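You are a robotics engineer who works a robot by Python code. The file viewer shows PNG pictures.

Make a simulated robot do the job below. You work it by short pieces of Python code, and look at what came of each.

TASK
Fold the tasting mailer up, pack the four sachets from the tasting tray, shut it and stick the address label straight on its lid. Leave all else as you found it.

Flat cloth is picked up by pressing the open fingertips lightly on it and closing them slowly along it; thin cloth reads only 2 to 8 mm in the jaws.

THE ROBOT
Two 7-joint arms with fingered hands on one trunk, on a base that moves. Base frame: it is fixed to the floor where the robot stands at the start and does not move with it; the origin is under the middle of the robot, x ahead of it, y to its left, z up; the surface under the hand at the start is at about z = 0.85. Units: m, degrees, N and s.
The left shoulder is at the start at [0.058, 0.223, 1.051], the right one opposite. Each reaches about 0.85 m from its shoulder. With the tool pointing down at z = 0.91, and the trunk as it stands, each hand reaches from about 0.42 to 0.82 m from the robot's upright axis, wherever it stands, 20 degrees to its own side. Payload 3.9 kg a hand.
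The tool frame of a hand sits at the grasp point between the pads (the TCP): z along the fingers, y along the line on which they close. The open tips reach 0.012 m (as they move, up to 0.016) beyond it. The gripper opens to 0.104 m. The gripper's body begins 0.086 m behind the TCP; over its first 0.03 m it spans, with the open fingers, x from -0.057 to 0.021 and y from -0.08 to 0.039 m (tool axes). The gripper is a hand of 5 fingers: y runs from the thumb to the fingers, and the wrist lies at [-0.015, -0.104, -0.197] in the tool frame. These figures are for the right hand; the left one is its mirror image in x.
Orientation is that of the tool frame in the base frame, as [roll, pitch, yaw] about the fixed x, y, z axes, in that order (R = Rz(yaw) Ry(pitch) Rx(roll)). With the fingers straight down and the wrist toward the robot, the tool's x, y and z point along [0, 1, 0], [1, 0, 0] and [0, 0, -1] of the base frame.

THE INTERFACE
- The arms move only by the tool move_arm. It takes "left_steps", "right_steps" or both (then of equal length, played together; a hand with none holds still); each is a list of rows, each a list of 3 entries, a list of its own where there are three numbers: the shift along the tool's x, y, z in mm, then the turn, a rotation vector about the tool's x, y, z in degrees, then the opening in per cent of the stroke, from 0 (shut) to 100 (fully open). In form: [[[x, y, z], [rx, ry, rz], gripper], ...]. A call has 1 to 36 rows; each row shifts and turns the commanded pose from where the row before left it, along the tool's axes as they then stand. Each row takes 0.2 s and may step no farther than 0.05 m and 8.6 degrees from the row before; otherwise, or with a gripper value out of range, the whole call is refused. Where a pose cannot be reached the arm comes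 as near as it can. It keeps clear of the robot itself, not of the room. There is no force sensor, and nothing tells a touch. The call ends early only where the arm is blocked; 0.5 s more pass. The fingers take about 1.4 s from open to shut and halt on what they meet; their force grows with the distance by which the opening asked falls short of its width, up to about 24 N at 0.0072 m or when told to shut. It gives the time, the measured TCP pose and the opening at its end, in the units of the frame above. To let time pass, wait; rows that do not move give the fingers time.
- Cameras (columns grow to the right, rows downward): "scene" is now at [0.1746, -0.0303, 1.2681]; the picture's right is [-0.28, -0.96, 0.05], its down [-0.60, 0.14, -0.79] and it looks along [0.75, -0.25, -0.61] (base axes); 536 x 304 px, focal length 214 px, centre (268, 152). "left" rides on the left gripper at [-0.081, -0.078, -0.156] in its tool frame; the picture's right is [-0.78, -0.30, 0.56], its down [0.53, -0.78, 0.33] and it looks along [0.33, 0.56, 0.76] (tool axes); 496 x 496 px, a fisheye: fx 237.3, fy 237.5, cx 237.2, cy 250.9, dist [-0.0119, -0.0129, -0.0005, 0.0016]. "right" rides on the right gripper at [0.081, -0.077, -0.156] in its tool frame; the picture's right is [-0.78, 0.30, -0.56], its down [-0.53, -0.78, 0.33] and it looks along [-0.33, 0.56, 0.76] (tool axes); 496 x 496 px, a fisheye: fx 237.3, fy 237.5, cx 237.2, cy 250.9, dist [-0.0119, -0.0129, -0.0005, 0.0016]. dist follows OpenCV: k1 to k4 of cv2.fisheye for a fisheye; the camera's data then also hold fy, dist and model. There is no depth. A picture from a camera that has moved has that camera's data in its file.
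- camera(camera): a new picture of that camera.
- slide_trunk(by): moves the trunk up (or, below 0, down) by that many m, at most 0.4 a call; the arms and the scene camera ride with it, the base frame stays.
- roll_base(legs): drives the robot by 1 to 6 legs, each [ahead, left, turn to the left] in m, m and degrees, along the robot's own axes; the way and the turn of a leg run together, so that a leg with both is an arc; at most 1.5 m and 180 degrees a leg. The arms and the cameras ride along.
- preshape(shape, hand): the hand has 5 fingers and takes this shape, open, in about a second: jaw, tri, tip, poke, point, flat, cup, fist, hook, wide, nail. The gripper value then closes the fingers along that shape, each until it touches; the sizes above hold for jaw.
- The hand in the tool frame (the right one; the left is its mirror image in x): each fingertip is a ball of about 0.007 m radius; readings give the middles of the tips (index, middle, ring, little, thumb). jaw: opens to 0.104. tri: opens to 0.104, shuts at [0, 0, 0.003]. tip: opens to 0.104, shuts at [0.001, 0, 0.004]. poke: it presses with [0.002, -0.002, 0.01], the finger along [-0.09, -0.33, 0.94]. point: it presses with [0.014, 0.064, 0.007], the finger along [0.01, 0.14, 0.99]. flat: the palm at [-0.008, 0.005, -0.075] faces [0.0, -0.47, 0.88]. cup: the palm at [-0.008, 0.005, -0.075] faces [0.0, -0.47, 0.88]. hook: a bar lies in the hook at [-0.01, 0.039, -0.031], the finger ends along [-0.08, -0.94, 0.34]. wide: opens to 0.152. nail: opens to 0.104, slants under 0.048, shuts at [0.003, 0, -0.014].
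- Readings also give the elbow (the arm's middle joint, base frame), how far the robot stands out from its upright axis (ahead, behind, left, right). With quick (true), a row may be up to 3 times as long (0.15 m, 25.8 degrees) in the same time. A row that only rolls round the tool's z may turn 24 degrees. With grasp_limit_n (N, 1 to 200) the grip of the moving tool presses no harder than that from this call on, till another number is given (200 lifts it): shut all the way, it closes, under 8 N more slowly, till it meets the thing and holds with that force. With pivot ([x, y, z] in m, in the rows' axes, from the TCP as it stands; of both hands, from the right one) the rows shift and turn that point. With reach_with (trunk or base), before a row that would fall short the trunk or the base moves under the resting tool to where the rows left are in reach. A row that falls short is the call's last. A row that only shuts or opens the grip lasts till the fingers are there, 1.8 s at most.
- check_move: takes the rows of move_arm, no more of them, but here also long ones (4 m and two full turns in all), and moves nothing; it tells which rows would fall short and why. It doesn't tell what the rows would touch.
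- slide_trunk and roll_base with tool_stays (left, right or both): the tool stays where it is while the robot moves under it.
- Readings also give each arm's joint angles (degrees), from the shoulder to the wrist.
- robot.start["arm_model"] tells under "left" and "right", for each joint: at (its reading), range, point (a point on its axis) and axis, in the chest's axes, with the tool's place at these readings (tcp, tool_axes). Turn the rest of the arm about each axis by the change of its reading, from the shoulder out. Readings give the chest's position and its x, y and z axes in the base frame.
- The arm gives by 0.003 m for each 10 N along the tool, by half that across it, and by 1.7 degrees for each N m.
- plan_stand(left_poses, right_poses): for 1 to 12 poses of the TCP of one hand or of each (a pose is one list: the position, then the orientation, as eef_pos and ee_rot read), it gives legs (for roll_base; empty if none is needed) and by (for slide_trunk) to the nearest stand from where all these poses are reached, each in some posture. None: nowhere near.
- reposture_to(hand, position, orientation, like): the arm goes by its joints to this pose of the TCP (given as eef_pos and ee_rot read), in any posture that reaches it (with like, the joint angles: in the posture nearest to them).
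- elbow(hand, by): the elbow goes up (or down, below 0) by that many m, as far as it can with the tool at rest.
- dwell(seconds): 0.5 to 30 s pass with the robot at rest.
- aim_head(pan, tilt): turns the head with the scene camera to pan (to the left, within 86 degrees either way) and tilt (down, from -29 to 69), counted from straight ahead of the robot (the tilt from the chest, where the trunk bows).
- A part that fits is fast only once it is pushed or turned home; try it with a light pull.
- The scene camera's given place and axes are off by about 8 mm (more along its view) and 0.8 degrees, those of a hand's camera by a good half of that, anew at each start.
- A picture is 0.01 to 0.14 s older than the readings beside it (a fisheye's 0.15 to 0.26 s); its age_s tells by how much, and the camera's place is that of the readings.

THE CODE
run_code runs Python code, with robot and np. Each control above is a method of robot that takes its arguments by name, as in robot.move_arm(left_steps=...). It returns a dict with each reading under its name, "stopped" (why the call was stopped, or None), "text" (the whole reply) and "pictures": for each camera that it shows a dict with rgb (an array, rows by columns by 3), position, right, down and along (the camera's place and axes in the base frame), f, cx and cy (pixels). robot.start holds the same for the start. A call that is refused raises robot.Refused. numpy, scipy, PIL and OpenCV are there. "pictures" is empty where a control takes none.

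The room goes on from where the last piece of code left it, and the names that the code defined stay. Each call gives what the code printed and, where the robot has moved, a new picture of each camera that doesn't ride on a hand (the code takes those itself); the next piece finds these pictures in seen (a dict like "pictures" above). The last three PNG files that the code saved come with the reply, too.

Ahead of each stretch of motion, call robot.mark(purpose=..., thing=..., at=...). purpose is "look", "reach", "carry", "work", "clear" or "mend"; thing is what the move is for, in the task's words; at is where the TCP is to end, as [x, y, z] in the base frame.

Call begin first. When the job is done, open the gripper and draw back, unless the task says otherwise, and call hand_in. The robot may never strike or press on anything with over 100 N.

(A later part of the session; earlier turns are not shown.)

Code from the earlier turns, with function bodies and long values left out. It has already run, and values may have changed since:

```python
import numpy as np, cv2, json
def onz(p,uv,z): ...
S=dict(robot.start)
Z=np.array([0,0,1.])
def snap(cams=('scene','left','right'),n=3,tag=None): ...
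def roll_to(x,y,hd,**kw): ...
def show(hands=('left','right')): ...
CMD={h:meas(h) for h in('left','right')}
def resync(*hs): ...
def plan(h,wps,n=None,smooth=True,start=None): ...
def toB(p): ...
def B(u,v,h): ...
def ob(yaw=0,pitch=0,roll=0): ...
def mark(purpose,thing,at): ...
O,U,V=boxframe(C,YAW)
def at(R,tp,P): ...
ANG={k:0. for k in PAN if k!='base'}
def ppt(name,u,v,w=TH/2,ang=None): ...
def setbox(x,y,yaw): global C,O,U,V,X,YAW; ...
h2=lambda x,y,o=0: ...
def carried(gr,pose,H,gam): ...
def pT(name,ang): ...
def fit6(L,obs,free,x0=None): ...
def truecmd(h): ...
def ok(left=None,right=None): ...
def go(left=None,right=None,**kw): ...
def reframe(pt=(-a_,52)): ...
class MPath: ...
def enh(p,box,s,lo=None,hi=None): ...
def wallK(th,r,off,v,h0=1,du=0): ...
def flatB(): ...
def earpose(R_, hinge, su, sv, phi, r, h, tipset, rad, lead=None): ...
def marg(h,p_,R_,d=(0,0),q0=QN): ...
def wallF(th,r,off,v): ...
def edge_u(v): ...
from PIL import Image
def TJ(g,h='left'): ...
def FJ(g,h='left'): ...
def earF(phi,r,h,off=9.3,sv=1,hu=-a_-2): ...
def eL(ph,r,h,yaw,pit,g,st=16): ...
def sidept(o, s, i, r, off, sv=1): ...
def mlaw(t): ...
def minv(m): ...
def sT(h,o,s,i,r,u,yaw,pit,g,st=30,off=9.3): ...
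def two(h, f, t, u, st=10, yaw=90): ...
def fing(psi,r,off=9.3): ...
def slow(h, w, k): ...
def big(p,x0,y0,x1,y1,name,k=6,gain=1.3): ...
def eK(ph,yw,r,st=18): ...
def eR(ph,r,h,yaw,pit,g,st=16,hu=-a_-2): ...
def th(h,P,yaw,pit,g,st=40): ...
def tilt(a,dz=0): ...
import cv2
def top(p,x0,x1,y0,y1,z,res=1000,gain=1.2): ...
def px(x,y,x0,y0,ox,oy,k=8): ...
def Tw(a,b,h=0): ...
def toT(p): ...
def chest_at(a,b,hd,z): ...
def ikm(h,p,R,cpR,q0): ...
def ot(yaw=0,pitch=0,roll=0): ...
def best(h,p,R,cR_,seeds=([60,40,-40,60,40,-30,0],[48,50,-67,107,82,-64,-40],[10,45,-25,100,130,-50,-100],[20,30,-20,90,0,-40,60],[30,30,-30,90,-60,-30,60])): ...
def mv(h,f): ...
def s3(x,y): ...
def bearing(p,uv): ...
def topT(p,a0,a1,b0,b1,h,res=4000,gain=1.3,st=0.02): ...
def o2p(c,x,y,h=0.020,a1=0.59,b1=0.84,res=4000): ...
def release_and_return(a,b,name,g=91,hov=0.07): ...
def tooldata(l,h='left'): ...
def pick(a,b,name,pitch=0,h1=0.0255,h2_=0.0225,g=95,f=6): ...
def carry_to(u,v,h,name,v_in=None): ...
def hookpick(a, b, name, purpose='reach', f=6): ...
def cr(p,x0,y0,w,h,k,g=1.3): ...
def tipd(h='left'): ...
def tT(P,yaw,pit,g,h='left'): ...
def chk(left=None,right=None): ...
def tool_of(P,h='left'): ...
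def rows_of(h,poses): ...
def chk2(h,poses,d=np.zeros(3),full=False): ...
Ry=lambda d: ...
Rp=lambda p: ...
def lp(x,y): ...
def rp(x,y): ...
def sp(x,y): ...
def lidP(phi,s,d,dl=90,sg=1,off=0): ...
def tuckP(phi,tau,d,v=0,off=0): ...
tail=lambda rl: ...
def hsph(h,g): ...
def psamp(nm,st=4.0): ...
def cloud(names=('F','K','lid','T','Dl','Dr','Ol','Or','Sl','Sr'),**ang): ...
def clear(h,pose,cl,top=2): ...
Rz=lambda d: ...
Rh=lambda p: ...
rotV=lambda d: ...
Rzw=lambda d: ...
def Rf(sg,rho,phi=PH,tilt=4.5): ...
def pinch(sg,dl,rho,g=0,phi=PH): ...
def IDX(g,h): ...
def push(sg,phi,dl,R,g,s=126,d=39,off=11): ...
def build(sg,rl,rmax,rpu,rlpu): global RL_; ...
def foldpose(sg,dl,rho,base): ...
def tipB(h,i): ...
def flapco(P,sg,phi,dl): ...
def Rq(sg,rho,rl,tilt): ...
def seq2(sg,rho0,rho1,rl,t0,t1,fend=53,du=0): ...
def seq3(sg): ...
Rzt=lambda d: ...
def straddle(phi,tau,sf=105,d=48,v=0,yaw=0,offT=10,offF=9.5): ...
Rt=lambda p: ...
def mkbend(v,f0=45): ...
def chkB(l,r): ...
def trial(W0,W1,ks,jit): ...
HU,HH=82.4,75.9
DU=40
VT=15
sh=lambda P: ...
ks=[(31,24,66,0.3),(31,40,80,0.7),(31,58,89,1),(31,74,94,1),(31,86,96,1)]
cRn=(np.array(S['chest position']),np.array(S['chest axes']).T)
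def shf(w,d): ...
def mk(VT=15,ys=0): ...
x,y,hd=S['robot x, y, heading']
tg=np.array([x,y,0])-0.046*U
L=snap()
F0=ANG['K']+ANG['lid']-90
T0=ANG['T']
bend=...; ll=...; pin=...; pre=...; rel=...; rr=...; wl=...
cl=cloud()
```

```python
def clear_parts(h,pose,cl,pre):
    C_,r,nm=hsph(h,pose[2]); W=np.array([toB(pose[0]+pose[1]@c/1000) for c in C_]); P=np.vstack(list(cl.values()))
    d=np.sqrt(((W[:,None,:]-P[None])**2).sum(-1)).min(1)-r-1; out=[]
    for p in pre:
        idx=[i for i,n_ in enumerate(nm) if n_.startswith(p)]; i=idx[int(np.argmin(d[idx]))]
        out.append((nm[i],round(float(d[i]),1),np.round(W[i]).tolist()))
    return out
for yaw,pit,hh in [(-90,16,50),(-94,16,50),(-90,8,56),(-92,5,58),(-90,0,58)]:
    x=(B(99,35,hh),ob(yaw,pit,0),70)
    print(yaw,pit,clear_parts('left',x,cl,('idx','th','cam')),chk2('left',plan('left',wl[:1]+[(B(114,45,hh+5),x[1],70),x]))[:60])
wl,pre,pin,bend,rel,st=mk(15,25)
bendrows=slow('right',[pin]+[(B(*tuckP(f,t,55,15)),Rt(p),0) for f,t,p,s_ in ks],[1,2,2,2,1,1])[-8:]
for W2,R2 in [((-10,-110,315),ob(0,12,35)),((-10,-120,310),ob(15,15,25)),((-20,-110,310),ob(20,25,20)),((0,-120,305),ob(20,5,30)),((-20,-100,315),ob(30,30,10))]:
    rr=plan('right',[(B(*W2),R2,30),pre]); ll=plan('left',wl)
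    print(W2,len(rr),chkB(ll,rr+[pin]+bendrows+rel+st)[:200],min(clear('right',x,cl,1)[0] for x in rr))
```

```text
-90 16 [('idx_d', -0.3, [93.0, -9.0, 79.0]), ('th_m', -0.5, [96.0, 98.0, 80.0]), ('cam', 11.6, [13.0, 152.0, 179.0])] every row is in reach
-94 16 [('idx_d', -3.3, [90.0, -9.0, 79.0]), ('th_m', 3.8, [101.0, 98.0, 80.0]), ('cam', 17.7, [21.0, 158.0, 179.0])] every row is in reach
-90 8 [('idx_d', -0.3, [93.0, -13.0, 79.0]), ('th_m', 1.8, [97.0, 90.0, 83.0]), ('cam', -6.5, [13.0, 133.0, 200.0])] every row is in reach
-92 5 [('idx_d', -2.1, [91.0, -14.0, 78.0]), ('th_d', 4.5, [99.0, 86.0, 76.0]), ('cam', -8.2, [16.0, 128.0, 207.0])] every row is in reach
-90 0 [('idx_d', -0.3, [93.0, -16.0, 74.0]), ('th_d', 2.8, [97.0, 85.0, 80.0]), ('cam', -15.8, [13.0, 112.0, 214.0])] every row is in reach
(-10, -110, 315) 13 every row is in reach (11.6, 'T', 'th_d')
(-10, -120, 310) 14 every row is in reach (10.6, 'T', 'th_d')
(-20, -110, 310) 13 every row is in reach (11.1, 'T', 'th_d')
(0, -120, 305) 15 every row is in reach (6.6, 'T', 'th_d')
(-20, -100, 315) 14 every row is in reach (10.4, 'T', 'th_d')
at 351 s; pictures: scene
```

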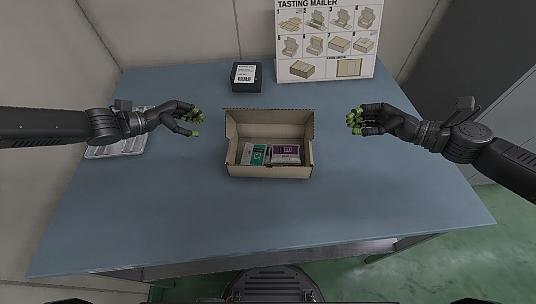

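```python
wl=[(B(100,160,90),ob(-62,22,-12),62),(B(116,45,52),ob(-88,18,0),70),(B(101,35,46),ob(-90,18,0),70)]
rr=plan('right',[(B(-20,-110,312),ob(20,25,20),30),pre],n=14); ll=plan('left',wl,n=14)
print(len(rr),len(ll),chkB(ll,rr+[pin]+bendrows+rel+st)[:200],min(clear('right',x,cl,1)[0] for x in rr),min(clear('left',x,cl,1)[0] for x in ll[:-1]),clear_parts('left',ll[-1],cl,('idx','th','cam')))
mark('reach','mailer tuck flap',pre[0])
r=go(left=ll,right=rr)
show()
L=snap()
icp(L,free=('lid','T'))
print(np.round([ANG[k] for k in ('F','K','lid','T','Dl','Dr')],1),np.round(B(0,0,0),4),np.degrees(np.arctan2(U[1],U[0])))
ov(L); flatB()
print(np.round(toB(S['left_eef_pos']),1),np.round(toB(S['right_eef_pos']),1),np.round(ppt('T',381,0),1))
```

```text
14 14 every row is in reach (11.6, 'T', 'th_d') (13.8, 'K', 'th_d') [('idx_d', 1.6, [95.0, -8.0, 77.0]), ('th_m', 1.2, [98.0, 103.0, 85.0]), ('cam', 15.9, [15.0, 156.0, 171.0])]
left: t=354.6 box [103.3  35.9  46.7] err(uvz) [2.3 0.9 0.7] rot [ 0.2 -0.  -0.1] w 0.0718 q [79, 10, -120, 32, -6, 62, 76]
right: t=354.6 box [-63.5  15.6 272. ] err(uvz) [ 0.5  0.6 -0.8] rot [-0.   0.2  0.1] w 0.0319 q [63, 11, -88, 131, -26, -115, 72]
t 354.6 stopped: None base [0.1818, 0.0082, -15.2] chest [0.157, 0.0152, 1.2537]
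  left [0.7476, -0.1066, 0.8962] [162.2, 0.0, -17.3] w 0.0718 jaw q [78.7, 10.5, -119.8, 31.9, -5.9, 62.3, 76.3]
  right [0.5823, -0.0766, 1.1215] [131.1, 3.8, 76.2] w 0.0319 jaw q [62.8, 11.4, -87.7, 130.7, -25.5, -115.2, 71.9]
moved [ 0.5 -0.1  0.7] {'lid': (36.0, 0), 'T': (9.5, 63)} inliers 286 / 342
[86.8 87.6 36.   9.5 87.  84. ] [ 0.6387 -0.1105  0.8495] -16.48047432942556
[103.3  34.6  46.7] [-63.7  16.5 272. ] [-52.3   0.  258.9]
at 355 s; pictures: scene, a.png
```

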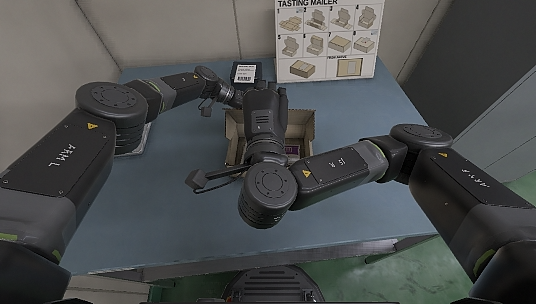

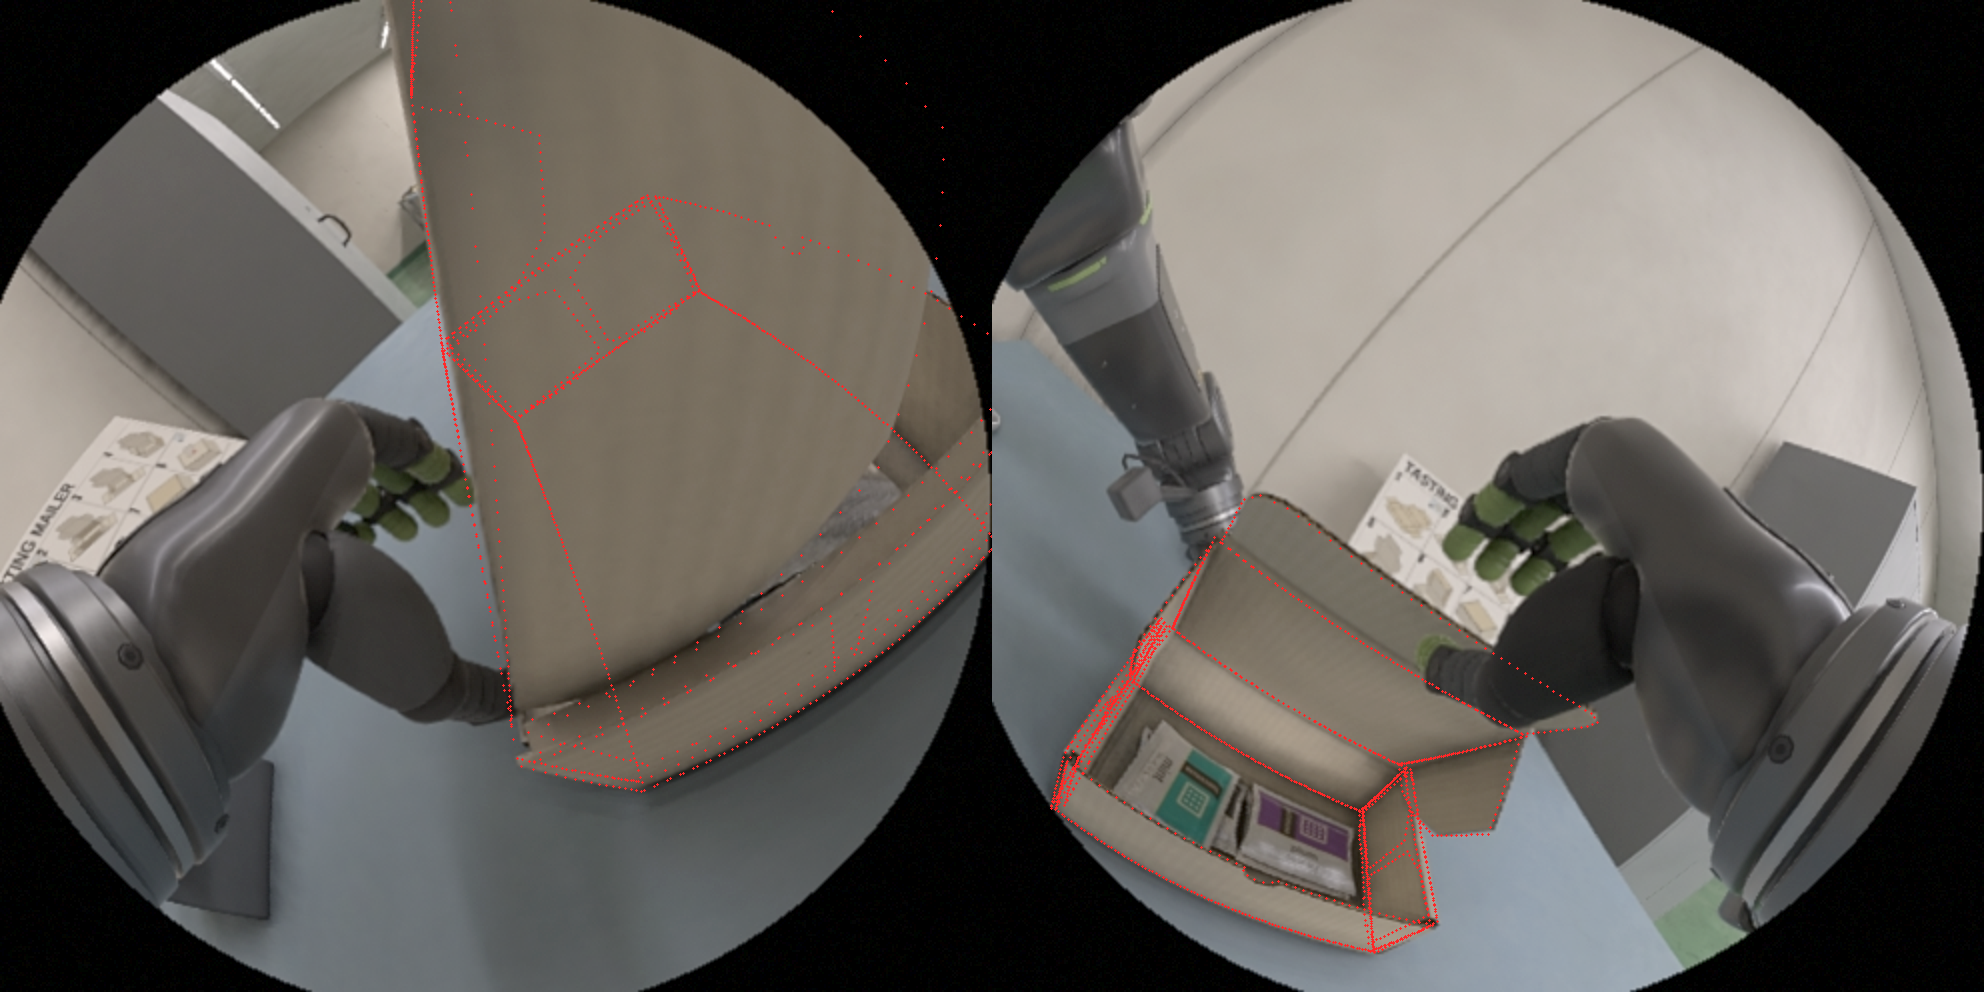

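```python
setbox(0.6385,-0.1104,-17.0)
ANG.update(lid=33.8,T=13.8)
F0,T0=31.4,13.8
pin=(B(*tuckP(F0,T0,55,15)),Rt(F0+T0+6),20)
rr=slow('right',[pin,(pin[0],pin[1],0)],[3,1])
pl=CMD['left']; ll=slow('left',[(pl[0]-0.0035*U,pl[1],70),(pl[0]-0.0035*U,pl[1],70)],[3,1])
mark('reach','mailer tuck flap',pin[0])
r=go(left=ll,right=rr)
print(tipd('right'))
ks=[(31,22,62),(31,36,76),(31,52,86),(31,69,92),(31,86,96)]
w=[(B(*(tuckP(f,t,55,15)+np.array([2.0*min(1,i/2),0,0]))),Rt(p),0) for i,(f,t,p) in enumerate(ks)]
rr=slow('right',w,[2,2,2,2,2])
print(chk(right=rr))
cl=cloud(('F','lid','Dl','Dr','Sl','Sr'))
print([clear('right',x,cl,1)[0] for x in w])
```

```text
left: t=357.0 box [100.   35.1  46.6] err(uvz) [2.6 0.4 0.6] rot [ 0.2 -0.  -0.1] w 0.0718 q [79, 11, -120, 34, -6, 61, 76]
right: t=357.0 box [-36.5  15.6 244.8] err(uvz) [ 0.9  0.6 -2.2] rot [-0.2 -0.   0.3] w 0.0001 q [56, 15, -86, 126, -32, -105, 72]
11.2
OK
[(41.1, 'lid', 'th_d'), (40.5, 'lid', 'th_d'), (40.4, 'lid', 'idx_d'), (39.4, 'lid', 'mid_d'), (16.5, 'table', 'wrist')]
at 357 s; pictures: scene
```

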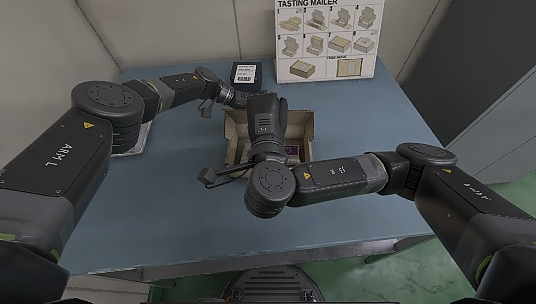

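```python
ks=[(30.5,22,61),(30,36,74),(29,52,83),(28,68,88),(28,84,90)]
w=[(B(*(tuckP(f,t,55,15)+np.array([2.0*min(1,i/2),0,0]))),Rt(p),0) for i,(f,t,p) in enumerate(ks)]
rr=slow('right',w,[2,2,2,2,2])
mark('work','mailer tuck flap',w[-1][0])
r=go(right=rr)
show()
L=snap()
ANG.update(lid=30.5,T=82)
icp(L,free=('lid','T'),Rs=(20,14,8,5,3,3))
print(np.round([ANG[k] for k in ('F','K','lid','T','Dl','Dr')],1),np.round(B(0,0,0),4),np.degrees(np.arctan2(U[1],U[0])))
ov(L); flatB()
print(np.round(toB(S['left_eef_pos']),1),np.round(toB(S['right_eef_pos']),1),np.round(np.array(S['right_fingertips'])*1000,1).tolist())
```

```text
right: t=359.5 box [-43.1  16.5 195. ] err(uvz) [-3.7  1.5  2.8] rot [-0.2 -1.   0.3] w 0.0001 q [44, 15, -101, 97, -86, -98, 93]
t 359.5 stopped: None base [0.1818, 0.0082, -15.2] chest [0.1551, 0.016, 1.2546]
  left [0.7447, -0.105, 0.8963] [162.3, 0.2, -17.3] w 0.0696 jaw q [78.8, 10.8, -119.8, 32.6, -5.9, 61.9, 76.5]
  right [0.6021, -0.082, 1.0445] [89.0, 5.2, 73.2] w 0.0001 jaw q [44.1, 15.0, -100.9, 97.3, -85.6, -98.2, 93.3]
moved [ 8.4 -1.9 -1.4] {'lid': (37.4, 0), 'T': (70.0, 71)} inliers 268 / 323
[86.8 87.6 37.4 70.  87.  84. ] [ 0.6459 -0.1146  0.8495] -18.3650262918825
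[90.7 40.3 46.8] [-51.9  17.1 195. ] [[3.3, 7.3, 3.6], [-11.4, 7.3, 3.7], [-27.6, 3.7, 0.1], [-41.6, 4.0, -13.1], [-0.3, -6.2, 3.1]]
at 360 s; pictures: scene, a.png
```

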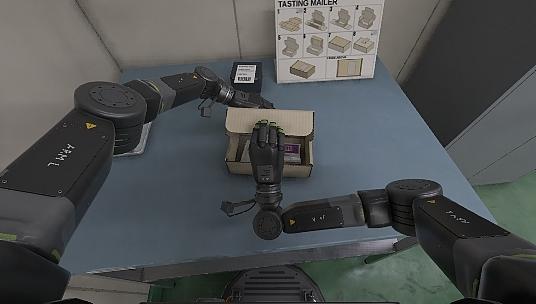

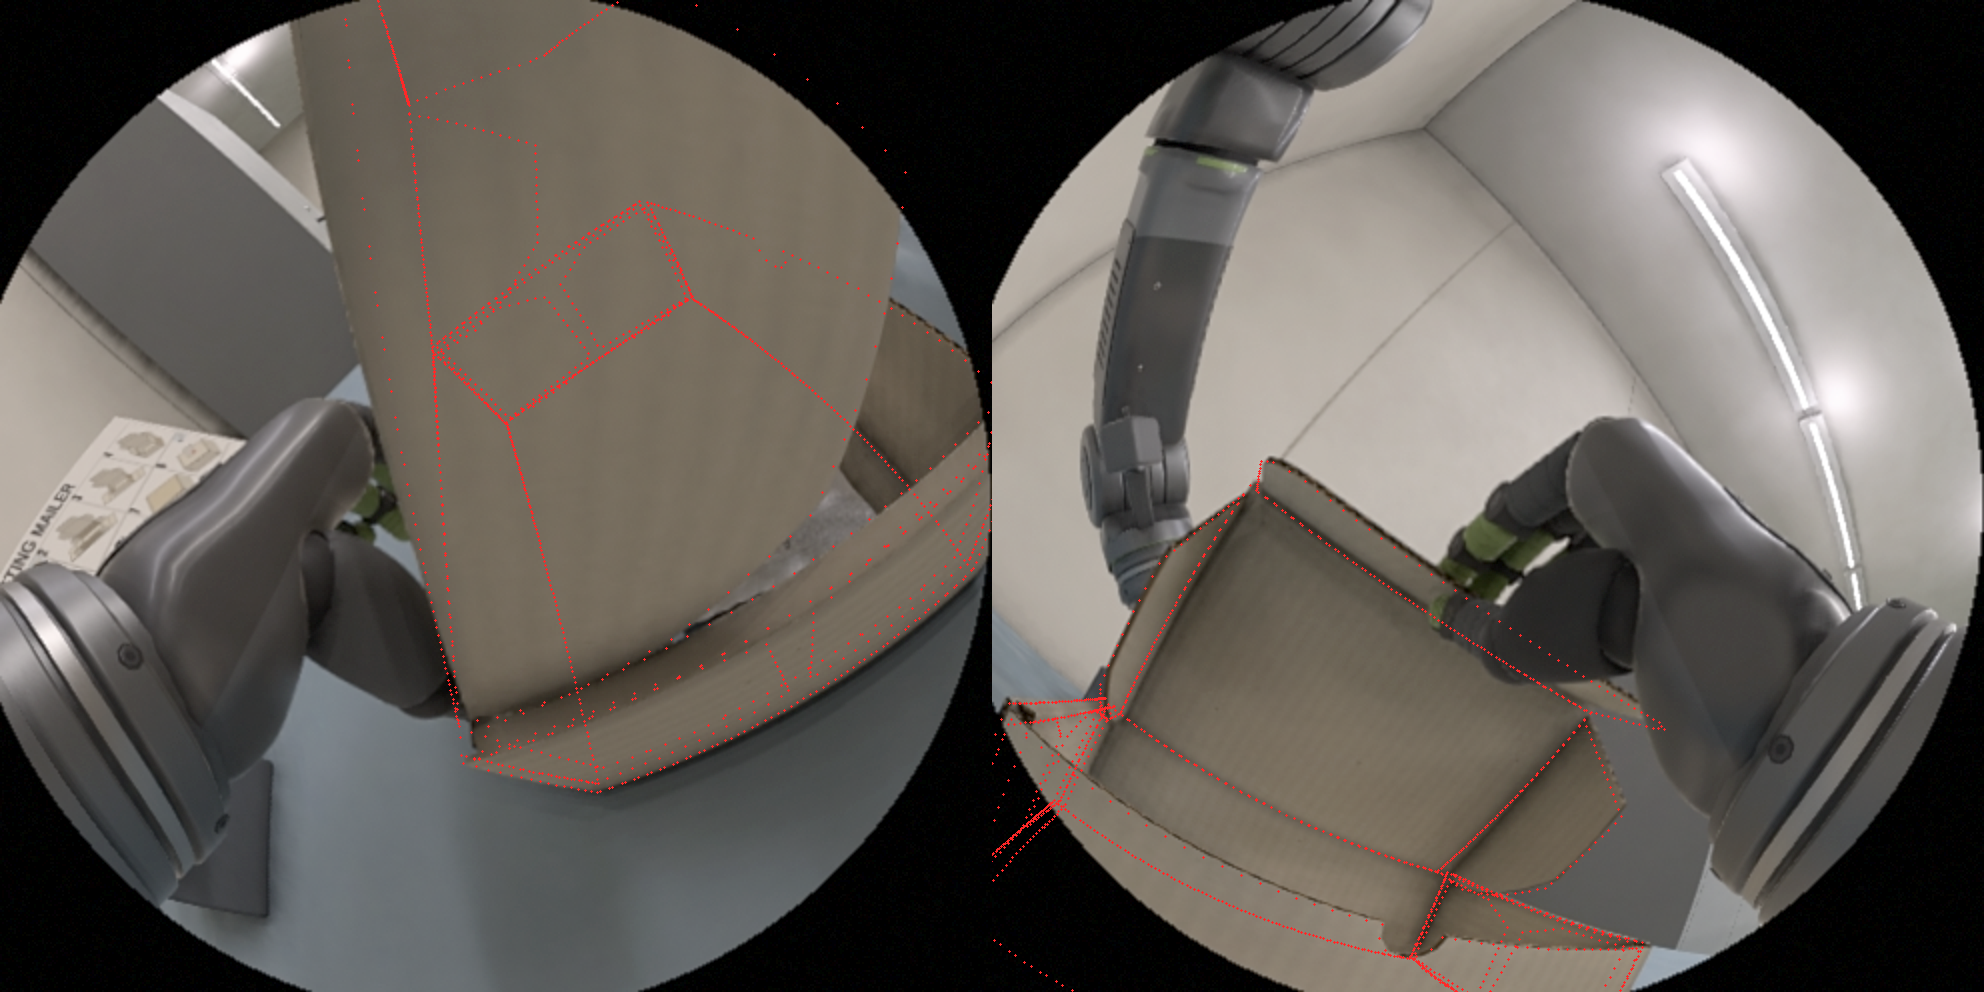

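```python
print(np.round(np.array(S['left_fingertips'])*1000,1).tolist())
for i in (0,4): print(np.round(tipB('left',i),1))
pc,Rc=CMD['right'][:2]
w=[(pc+(9*U-7.5*Z)/1000,Rc,0),(B(*tuckP(32,58,55,17))-0.002*U,Rt(87),0),(B(*tuckP(32,54,58,17))-0.002*U,Rt(86),20),(B(*tuckP(32,52,92,17)),Rt(80),30)]
rr=slow('right',w,[2,3,2,2])
VT=25
for ys in (20,30):
  for mid in [(B(-75,VT,265),ob(ys*0.7,48,0),60),(B(-60,VT-15,265),ob(ys,40,0),70)]:
    s0=straddle(32,52,v=VT,yaw=ys,d=52); s0=(s0[0]+0.022*Z,s0[1],s0[2])
    r2=plan('right',[mid,s0],start=rr[-1])
    rest=[straddle(32,52,v=VT,yaw=ys,d=52),straddle(45,56,v=VT,yaw=ys,d=52),straddle(52,80,v=VT,yaw=ys,d=50),straddle(55,104,v=VT,yaw=ys),straddle(70,104,v=VT,yaw=ys),(B(-60,VT,95),ob(ys,10,0),80)]
    cl=cloud(lid=34.4,T=52)
    print(ys,len(r2),chk2('right',rr+r2+rest)[:200],[clear('right',x,cl,1)[0] for x in r2][::2])
for (f,t),x in zip([(32,52),(45,56),(52,80),(55,104),(70,104)],rest):
    print(np.round(toB(x[0])),round(x[2]),np.round(np.degrees(np.arcsin(x[1][2,1]))),clear('right',x,cloud(lid=f+2.4,T=t),3))
```

```text
[[-5.7, 40.4, 3.8], [10.5, 41.3, 4.2], [28.2, 44.1, -0.8], [42.1, 43.9, -13.4], [1.0, -37.5, 3.9]]
[85.8  0.5 55.5]
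[91.  74.8 31.7]
20 16 every row is in reach [(16.5, 'T', 'th_d'), (16.9, 'T', 'th_d'), (22.9, 'T', 'th_d'), (25.3, 'T', 'th_d'), (27.2, 'T', 'th_d'), (27.9, 'T', 'th_d'), (18.2, 'T', 'idx_d'), (7.8, 'lid', 'idx_d')]
20 16 every row is in reach [(15.6, 'T', 'th_d'), (9.2, 'T', 'th_d'), (13.9, 'T', 'th_d'), (18.1, 'T', 'th_d'), (22.2, 'T', 'th_d'), (25.7, 'T', 'th_d'), (21.8, 'T', 'idx_d'), (9.9, 'lid', 'idx_d')]
30 16 every row is in reach [(16.6, 'T', 'th_d'), (16.1, 'T', 'th_d'), (21.9, 'T', 'th_d'), (24.3, 'T', 'th_d'), (26.5, 'T', 'th_d'), (27.5, 'T', 'th_d'), (17.2, 'T', 'idx_d'), (2.2, 'lid', 'idx_d')]
30 16 every row is in reach [(15.8, 'T', 'th_d'), (8.9, 'T', 'th_d'), (12.2, 'T', 'th_d'), (15.7, 'T', 'th_d'), (20.3, 'T', 'th_d'), (24.1, 'T', 'th_d'), (18.8, 'T', 'idx_d'), (3.8, 'lid', 'idx_d')]
[-12.  47. 199.] 81 -32.0 [(-6.0, 'lid', 'mid_d'), (-2.1, 'T', 'th_d'), (25.8, 'Dl', 'idx_d')]
[-38.  49. 174.] 80 -17.0 [(-7.2, 'lid', 'mid_d'), (-2.1, 'T', 'th_d'), (23.7, 'Dl', 'idx_d')]
[-45.  47. 149.] 71 2.0 [(-6.6, 'lid', 'mid_d'), (-1.6, 'T', 'th_d'), (28.0, 'Dl', 'idx_d')]
[-40.  43. 137.] 58 16.0 [(-6.7, 'lid', 'idx_d'), (-0.9, 'T', 'th_d'), (36.9, 'Dl', 'idx_d')]
[-51.  41. 104.] 58 31.0 [(-6.3, 'lid', 'idx_d'), (-1.4, 'F', 'th_d'), (-0.5, 'T', 'th_d')]
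at 360 s; pictures: scene
```

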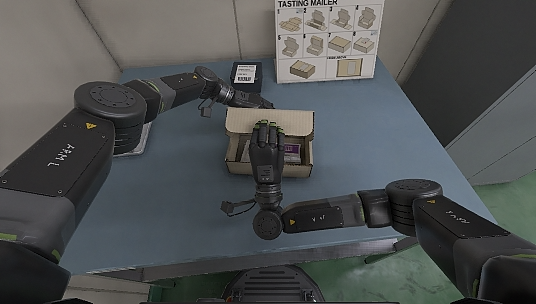

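```python
w=[(pc+(5.5*U-5*Z)/1000,Rc,0),(B(*tuckP(32,58,55,17))-0.006*U,Rt(87),0),(B(*tuckP(32,54,58,17))-0.006*U,Rt(86),20),(B(*tuckP(32,52,92,17))-0.006*U,Rt(80),30)]
rr=slow('right',w,[2,3,2,2])
def thp(P,yaw,pit,g):
    R=ob(yaw,pit,0); return (at(R,TJ(g,'right'),B(*P)),R,g)
s0=thp(tuckP(32,52,55,10,34)-np.array([5,0,0]),20,2,70)
r2=plan('right',[(B(-80,22,262),ob(14,46,0),55),s0],start=rr[-1])
cl=cloud(lid=34.4,T=52)
fut=[thp(tuckP(f,t,d,10,o),20,p,g) for f,t,d,o,p,g in [(32,52,55,13,2,70),(44,60,54,13,2,70),(51,80,52,11,5,68),(55,104,48,8,16,62),(70,104,48,8,31,62)]]+[(B(-60,25,95),ob(20,10,0),80)]
print(len(rr),len(r2),chk2('right',rr+r2+fut)[:200],[clear('right',x,cl,1)[0] for x in r2][::2])
```

```text
9 11 every row is in reach [(23.0, 'T', 'th_d'), (23.1, 'T', 'th_d'), (26.3, 'T', 'th_d'), (23.2, 'T', 'th_d'), (18.6, 'T', 'th_d'), (21.4, 'T', 'th_d')]
at 360 s; pictures: scene
```

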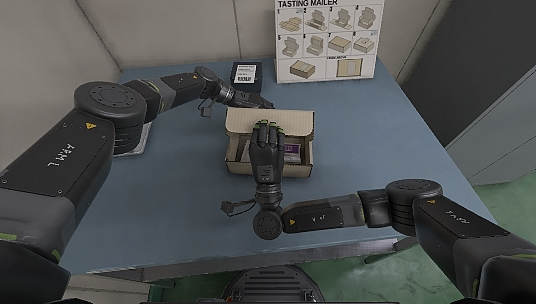

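```python
mark('work','mailer tuck flap',rr[1][0])
r=go(right=rr+r2)
show()
L=snap()
c=B(-5,0,0); setbox(c[0],c[1],-18)
ANG.update(lid=34,T=52)
icp(L,free=('lid','T'),Rs=(20,14,8,5,3,3),cams=('right','scene'))
icp(L,free=('lid','T','F'),cams=('right','scene'))
print(np.round([ANG[k] for k in ('F','K','lid','T','Dl','Dr')],1),np.round(B(0,0,0),4),np.degrees(np.arctan2(U[1],U[0])))
ov(L); flatB()
print(np.round(toB(S['left_eef_pos']),1),np.round(toB(S['right_eef_pos']),1),np.round(np.array(S['left_fingertips'])*1000,1).tolist())
for i in (0,4): print(np.round(tipB('left',i),1))
```

```text
right: t=364.1 box [-15.3  26.  249.9] err(uvz) [-1.1  0.9 -1.4] rot [-0.2  0.2  0.1] w 0.0715 q [64, 9, -52, 107, 33, -105, 49]
t 364.1 stopped: None base [0.1818, 0.0082, -15.2] chest [0.159, 0.0153, 1.2548]
  left [0.7442, -0.1059, 0.8961] [162.1, 0.0, -17.3] w 0.0745 jaw q [79.1, 11.4, -119.8, 34.2, -6.0, 60.8, 76.3]
  right [0.6396, -0.0851, 1.0994] [178.2, 0.1, 91.7] w 0.0715 jaw q [63.5, 9.4, -52.4, 107.1, 33.4, -104.6, 48.9]
moved [-10.7   1.2  -0. ] {'lid': (36.0, 0), 'T': (46.7, 114)} inliers 285 / 300
moved [-4.3  0.1  0.4] {'lid': (34.3, 0), 'T': (48.6, 123), 'F': (90.5, 55)} inliers 276 / 308
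[90.5 87.6 34.3 48.6 87.  84. ] [ 0.6274 -0.1072  0.8495] -17.65289184706874
[110.9  36.6  46.6] [  4.9  24.7 249.9] [[-6.6, 42.0, 3.5], [11.5, 43.4, 4.0], [28.2, 44.1, -0.8], [42.1, 43.9, -13.4], [-0.1, -44.8, 2.8]]
[104.6  -4.4  56.2]
[110.6  78.4  30.2]
at 364 s; pictures: scene, a.png
```

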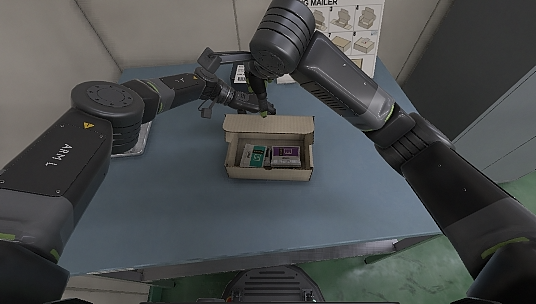

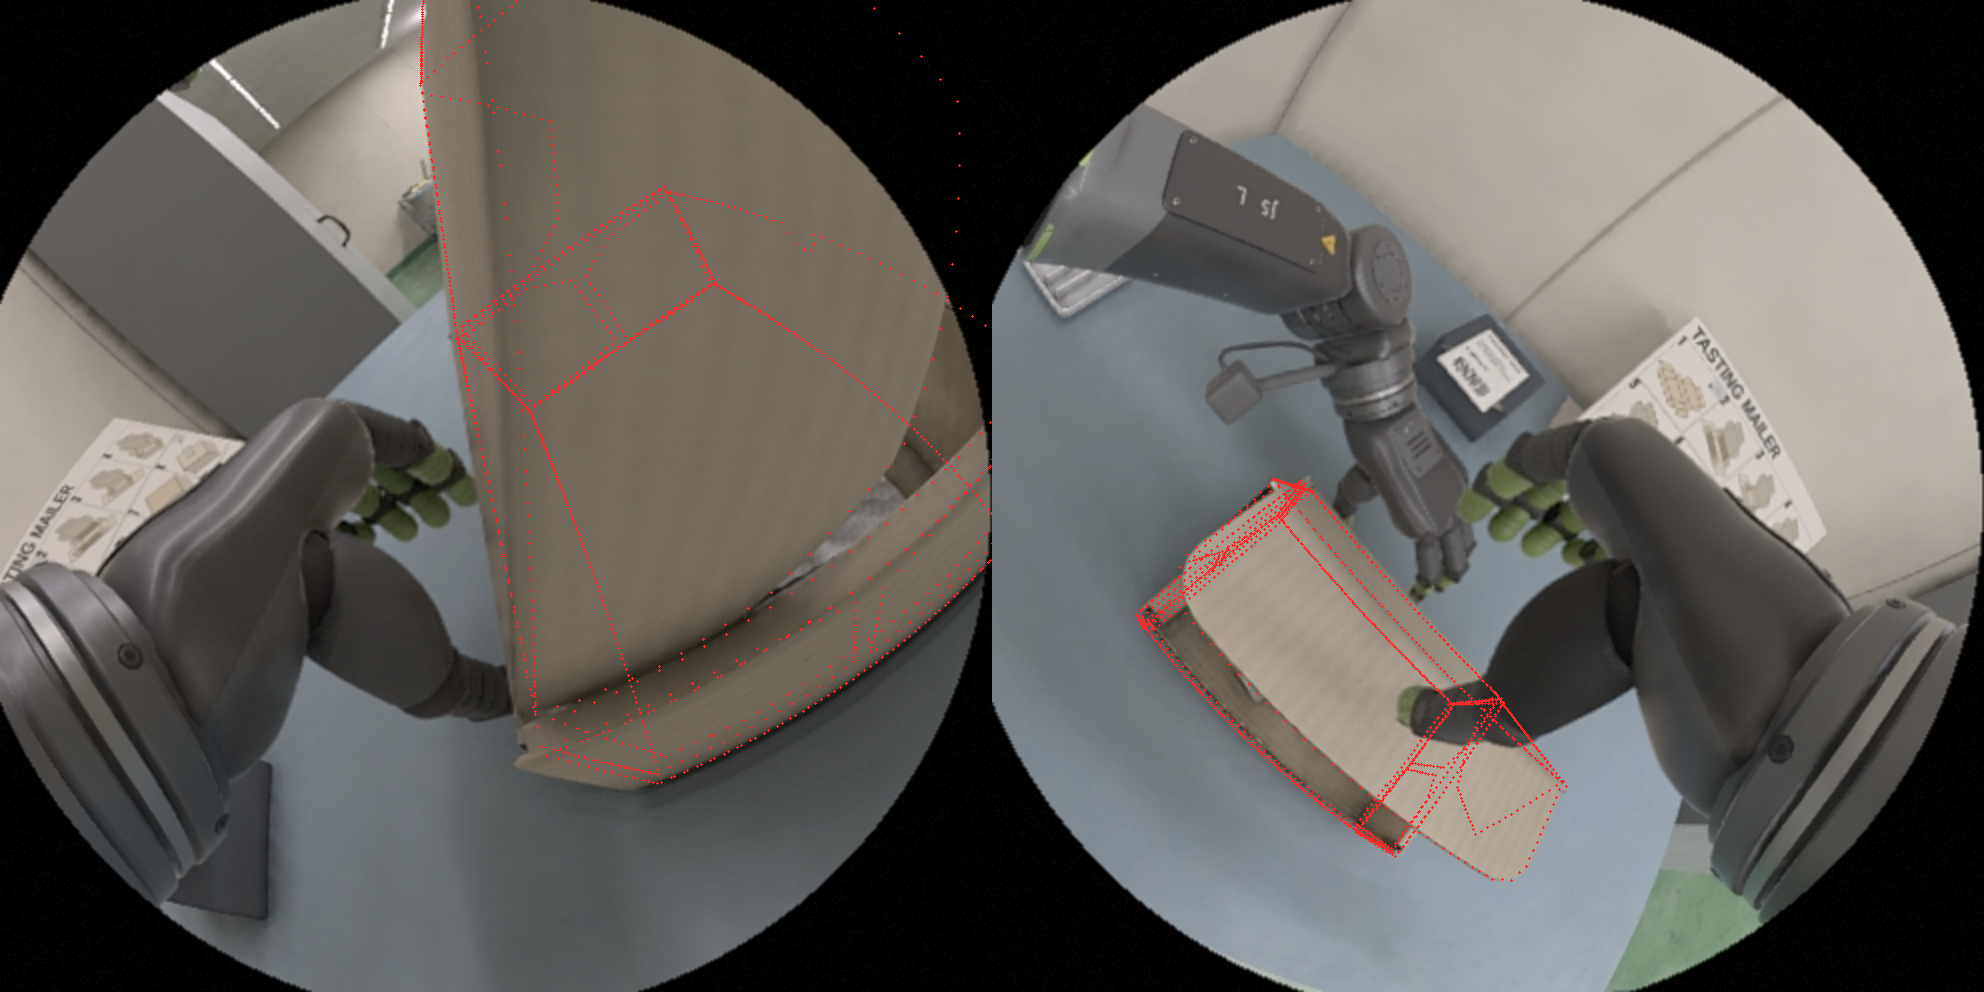

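```python
c=B(4,0,0); setbox(c[0],c[1],-17.8)
ANG.update(F=86.8,lid=34.5,T=47.5)
icp(L,free=('lid','T'),Rs=(8,5,3,3))
print(np.round([ANG[k] for k in ('F','K','lid','T','Dl','Dr')],1),np.round(B(0,0,0),4),np.degrees(np.arctan2(U[1],U[0])))
ov(L); flatB()
print(np.round(toB(S['left_eef_pos']),1),np.round(toB(S['right_eef_pos']),1))
Image.fromarray(cv2.resize(L['scene']['rgb'][80:200,200:340],None,fx=6,fy=6,interpolation=cv2.INTER_CUBIC)).save('s.png')
print(np.round(toB(onz(L['left'],h2(645,789),0.8495)),1),np.round(toB(onz(L['left'],h2(515,762),0.8495+0.080)),1))
```

```text
moved [ 0.3  0.1 -0.1] {'lid': (36.1, 0), 'T': (46.1, 112)} inliers 293 / 317
[86.8 87.6 36.1 46.1 87.  84. ] [ 0.6315 -0.1084  0.8495] -17.896918819983654
[106.4  37.   46.6] [  0.5  24.7 249.9]
[ 78.1 123.8   0. ] [ 80.6 123.1  80. ]
at 364 s; pictures: a.png, s.png
```

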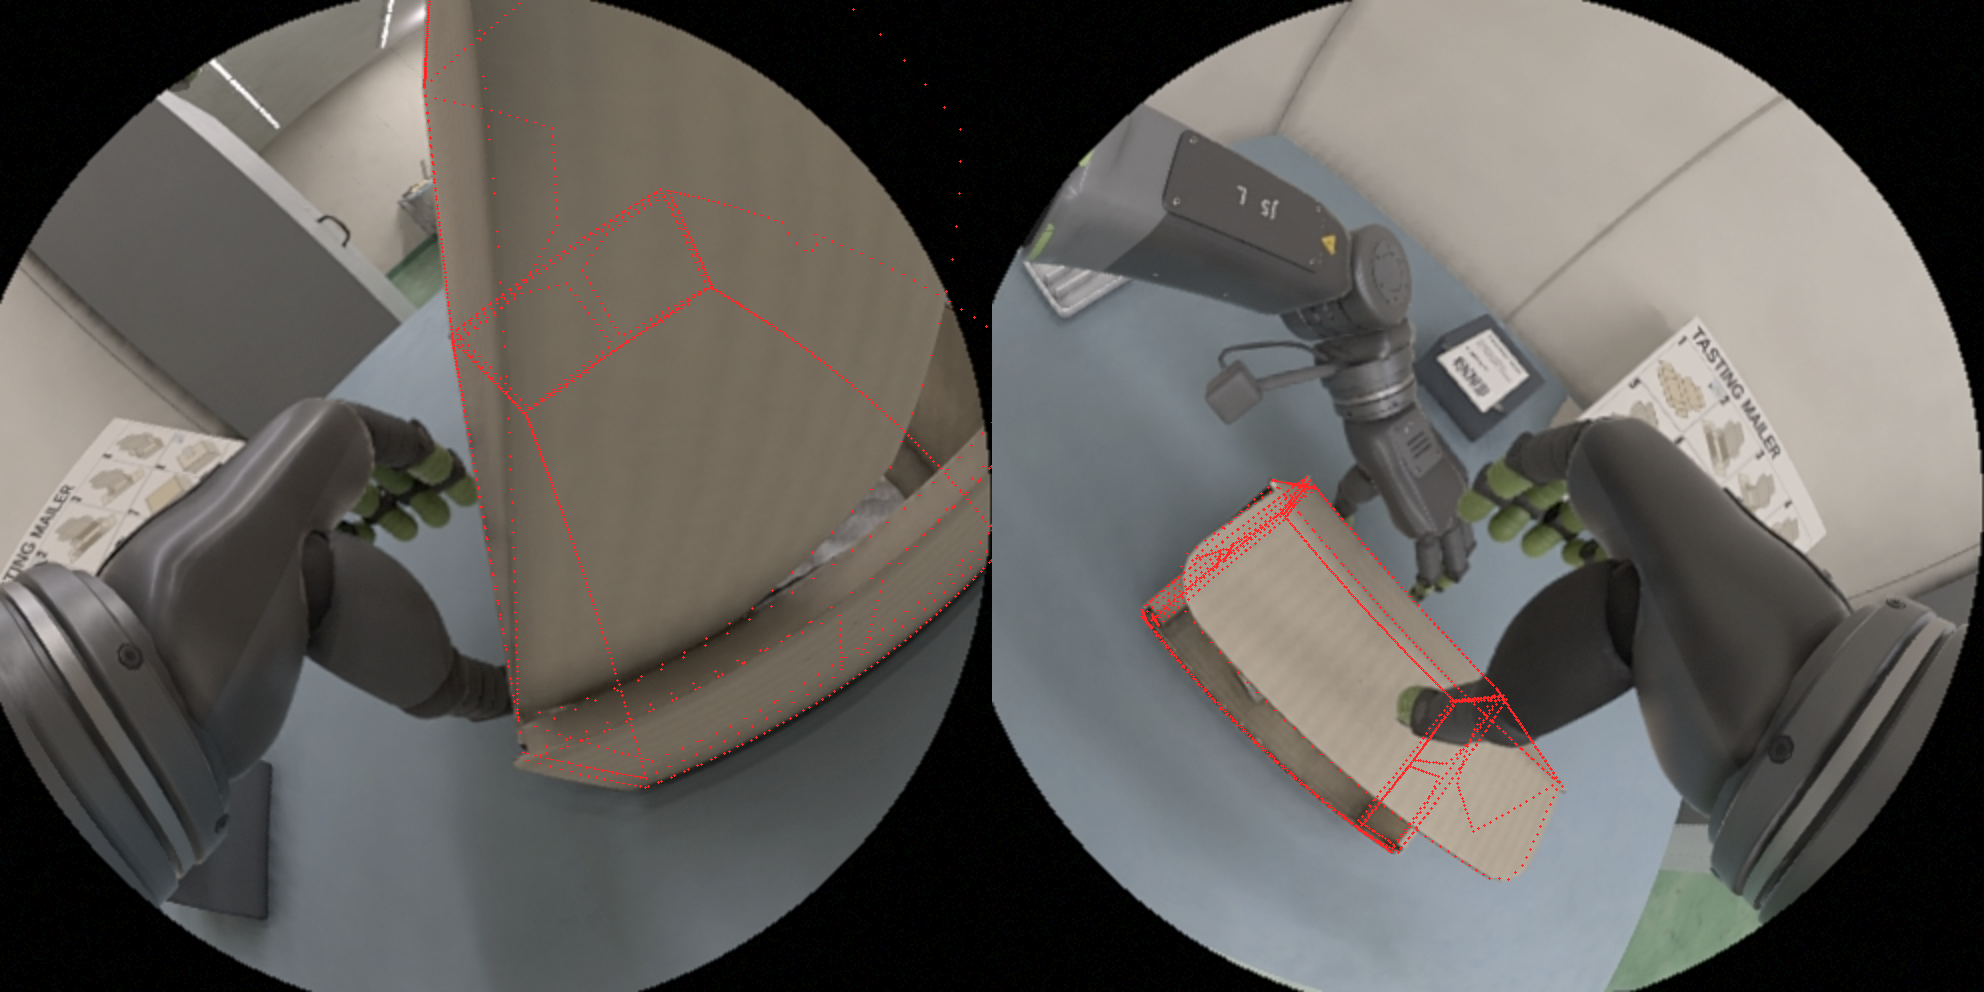

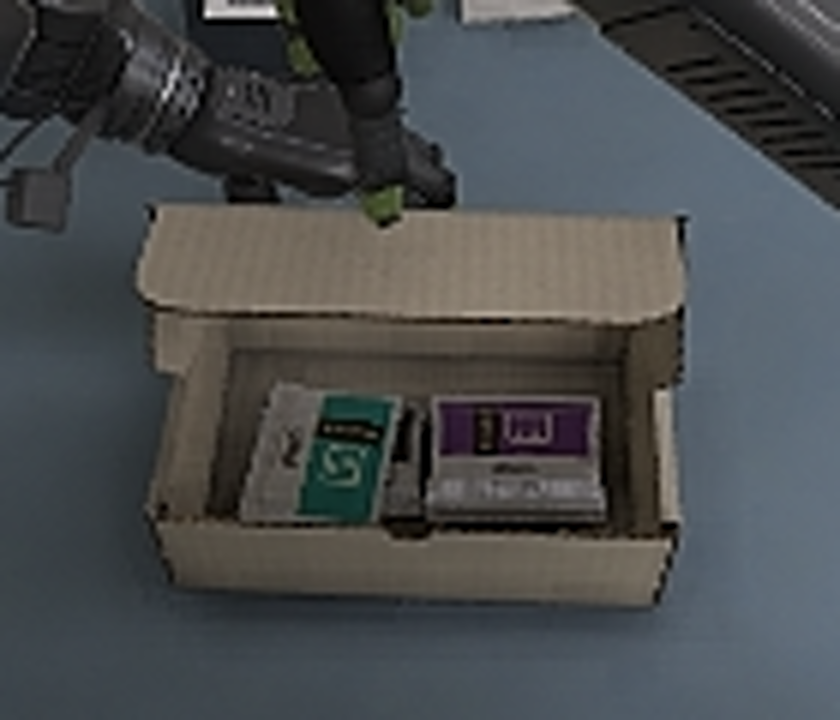

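```python
resync()
YS=20; VT=18
def strad(f,t,d,o,pit,cf):
    cl=cloud(('lid',),lid=f+2.4); best_=None
    for g in np.arange(40,92,1.0):
        x=thp(tuckP(f,t,d,VT,o),YS,pit,g)
        C_,r_,nm=hsph('right',g); W=np.array([toB(x[0]+x[1]@c/1000) for c in C_])
        ff=np.radians(f); nrm=np.array([np.cos(ff),0,np.sin(ff)]); ld=np.array([-np.sin(ff),0,np.cos(ff)])
        idx=[i for i,n_ in enumerate(nm) if n_[:3] in('idx','mid','rin','lit')]
        dd=(W[idx]-np.array([HU,0,HH]))@nrm-r_[idx]-1; i=int(np.argmin(dd))
        e=abs(dd[i]-cf)
        if best_ is None or e<best_[0]: best_=(e,g,x,dd[i],nm[idx[i]],(W[idx[i]]-np.array([HU,0,HH]))@ld)
    return best_
for a_ in [(42,56,56,13,2,12),(49,70,55,12,0,5),(52,85,53,10.5,6,1),(54,97,51,9,13,0),(57,102,50,8,18,0),(63,102,50,8,24,0),(69,102,50,8,30,0)]:
    b_=strad(*a_); print(a_,b_[1],round(b_[3],1),b_[4],round(b_[5]),np.round(toB(b_[2][0])),clear('right',b_[2],cloud(('F','T','lid'),lid=a_[0]+2.4,T=a_[1]),3))
```

```text
(42, 56, 56, 13, 2, 12) 68.0 11.7 idx_d 146 [-38.  33. 200.] [(1.0, 'T', 'th_d'), (9.7, 'lid', 'idx_d'), (109.5, 'F', 'th_d')]
(49, 70, 55, 12, 0, 5) 85.0 5.2 idx_d 112 [-39.  36. 164.] [(0.2, 'T', 'th_d'), (3.1, 'lid', 'idx_d'), (74.7, 'F', 'th_d')]
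(52, 85, 53, 10.5, 6, 1) 79.0 1.2 idx_d 105 [-38.  35. 148.] [(-1.0, 'lid', 'idx_d'), (-0.7, 'T', 'th_d'), (52.9, 'F', 'th_d')]
(54, 97, 51, 9, 13, 0) 69.0 0.1 idx_d 105 [-36.  32. 139.] [(-2.1, 'lid', 'idx_d'), (-2.0, 'T', 'th_d'), (40.8, 'F', 'th_d')]
(57, 102, 50, 8, 18, 0) 64.0 -0.2 idx_d 106 [-37.  31. 132.] [(-2.8, 'T', 'th_d'), (-2.3, 'lid', 'idx_d'), (31.4, 'F', 'th_d')]
(63, 102, 50, 8, 24, 0) 63.0 -0.3 idx_d 106 [-42.  30. 119.] [(-2.7, 'T', 'th_d'), (-2.4, 'lid', 'idx_d'), (14.7, 'F', 'th_d')]
(69, 102, 50, 8, 30, 0) 63.0 0.4 idx_d 106 [-46.  30. 106.] [(-2.5, 'T', 'th_d'), (-1.8, 'lid', 'idx_d'), (-0.5, 'F', 'th_d')]
at 364 s; pictures: none, as the robot has not moved
```

```python
wp=[(33.7,46,56,15,2),(41,55,56,13,2),(48,68,55,12,3),(51,83,53,10.5,6),(53,94,51,9,10),(54,103,50,8,17)]
w=[thp(tuckP(f,t,d,VT,o),YS,p,66) for f,t,d,o,p in wp]
for a_,x in zip(wp,w): print(a_,np.round(toB(x[0])),clear('right',x,cloud(('F','T','lid'),lid=a_[0]+2.4,T=a_[1]),3))
rr=slow('right',w,[2,3,3,2,2,2])
pl=CMD['left']; pl1=(pl[0]-0.012*U,pl[1],70)
ll=slow('left',[pl1,pl1],[3,len(rr)-3])
print(chk(ll,rr))
```

```text
(33.7, 46, 56, 15, 2) [-16.  32. 234.] [(3.0, 'T', 'th_d'), (25.0, 'lid', 'idx_d'), (145.4, 'F', 'th_d')]
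(41, 55, 56, 13, 2) [-37.  32. 204.] [(1.0, 'T', 'th_d'), (9.8, 'lid', 'idx_d'), (113.4, 'F', 'th_d')]
(48, 68, 55, 12, 3) [-48.  32. 171.] [(-3.6, 'lid', 'idx_d'), (0.2, 'T', 'th_d'), (79.5, 'F', 'th_d')]
(51, 83, 53, 10.5, 6) [-44.  32. 151.] [(-8.3, 'lid', 'idx_d'), (-0.8, 'T', 'th_d'), (57.4, 'F', 'th_d')]
(53, 94, 51, 9, 10) [-38.  32. 141.] [(-6.1, 'lid', 'idx_d'), (-2.1, 'T', 'th_d'), (45.1, 'F', 'th_d')]
(54, 103, 50, 8, 17) [-33.  32. 139.] [(-2.9, 'T', 'th_d'), (0.7, 'lid', 'idx_d'), (39.5, 'F', 'th_d')]
OK
at 364 s; pictures: scene
```

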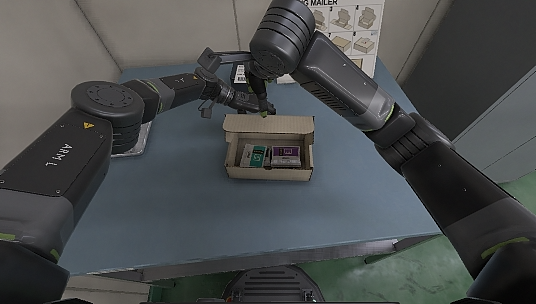

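```python
wp=[(33.7,46,56,15,3),(41,55,56,13,6),(48,68,55,12,11),(51,83,53,10.5,15),(53,94,51,9,17),(54,103,50,8,19)]
w=[thp(tuckP(f,t,d,VT,o),YS,p,66) for f,t,d,o,p in wp]
for a_,x in zip(wp,w): print(a_,clear('right',x,cloud(('lid',),lid=a_[0]+2.4,T=a_[1]),1))
rr=slow('right',w,[2,3,3,2,2,2])
ll=slow('left',[pl1,pl1],[3,len(rr)-3])
mark('work','mailer tuck flap',w[-1][0])
r=go(left=ll,right=rr)
L=snap()
ANG.update(lid=56.4,T=95)
icp(L,free=('lid','T'),Rs=(16,12,8,5,3,3))
print(np.round([ANG[k] for k in ('F','K','lid','T','Dl','Dr')],1),np.round(B(0,0,0),4),np.degrees(np.arctan2(U[1],U[0])))
ov(L); flatB()
print(np.round(toB(S['left_eef_pos']),1),np.round(toB(S['right_eef_pos']),1))
for h in ('left','right'):
    print(np.round(np.array(S[h+'_fingertips'])*1000,1).tolist(),[np.round(tipB(h,i),1).tolist() for i in (0,4)])
Image.fromarray(cv2.resize(L['scene']['rgb'][80:200,200:340],None,fx=6,fy=6,interpolation=cv2.INTER_CUBIC)).save('s.png')
```

```text
(33.7, 46, 56, 15, 3) [(26.0, 'lid', 'idx_d')]
(41, 55, 56, 13, 6) [(13.4, 'lid', 'idx_d')]
(48, 68, 55, 12, 11) [(4.1, 'lid', 'idx_d')]
(51, 83, 53, 10.5, 15) [(0.6, 'lid', 'idx_d')]
(53, 94, 51, 9, 17) [(0.6, 'lid', 'idx_d')]
(54, 103, 50, 8, 19) [(2.5, 'lid', 'idx_d')]
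left: t=367.3 box [94.6 36.7 47.2] err(uvz) [ 0.1 -0.4  0.6] rot [0.2 0.1 0.4] w 0.0741 q [81, 15, -120, 42, -6, 57, 77]
right: t=367.3 box [-33.2  31.5 141.6] err(uvz) [-0.1  0.2  1.1] rot [-0.   0.3  0.2] w 0.0665 q [50, 20, -72, 120, 5, -86, 64]
moved [ 1.7  0.7 -1.4] {'lid': (59.0, 0), 'T': (93.1, 38)} inliers 141 / 187
[86.8 87.6 59.  93.1 87.  84. ] [ 0.6334 -0.1083  0.8495] -19.318354033060007
[91.9 38.2 47.2] [-35.7  29.9 141.6]
[[-6.6, 42.0, 3.5], [11.5, 43.4, 4.0], [28.2, 44.1, -0.8], [42.1, 43.9, -13.4], [-0.1, -44.8, 2.8]] [[87.1, -3.1, 56.6], [90.0, 80.0, 30.9]]
[[5.4, 42.0, 4.4], [-9.7, 42.0, 4.7], [-27.3, 42.7, -0.3], [-41.8, 42.4, -12.1], [-0.2, -41.8, 3.0]] [[0.6, 50.1, 150.9], [-71.6, 15.5, 125.4]]
at 367 s; pictures: scene, a.png, s.png
```

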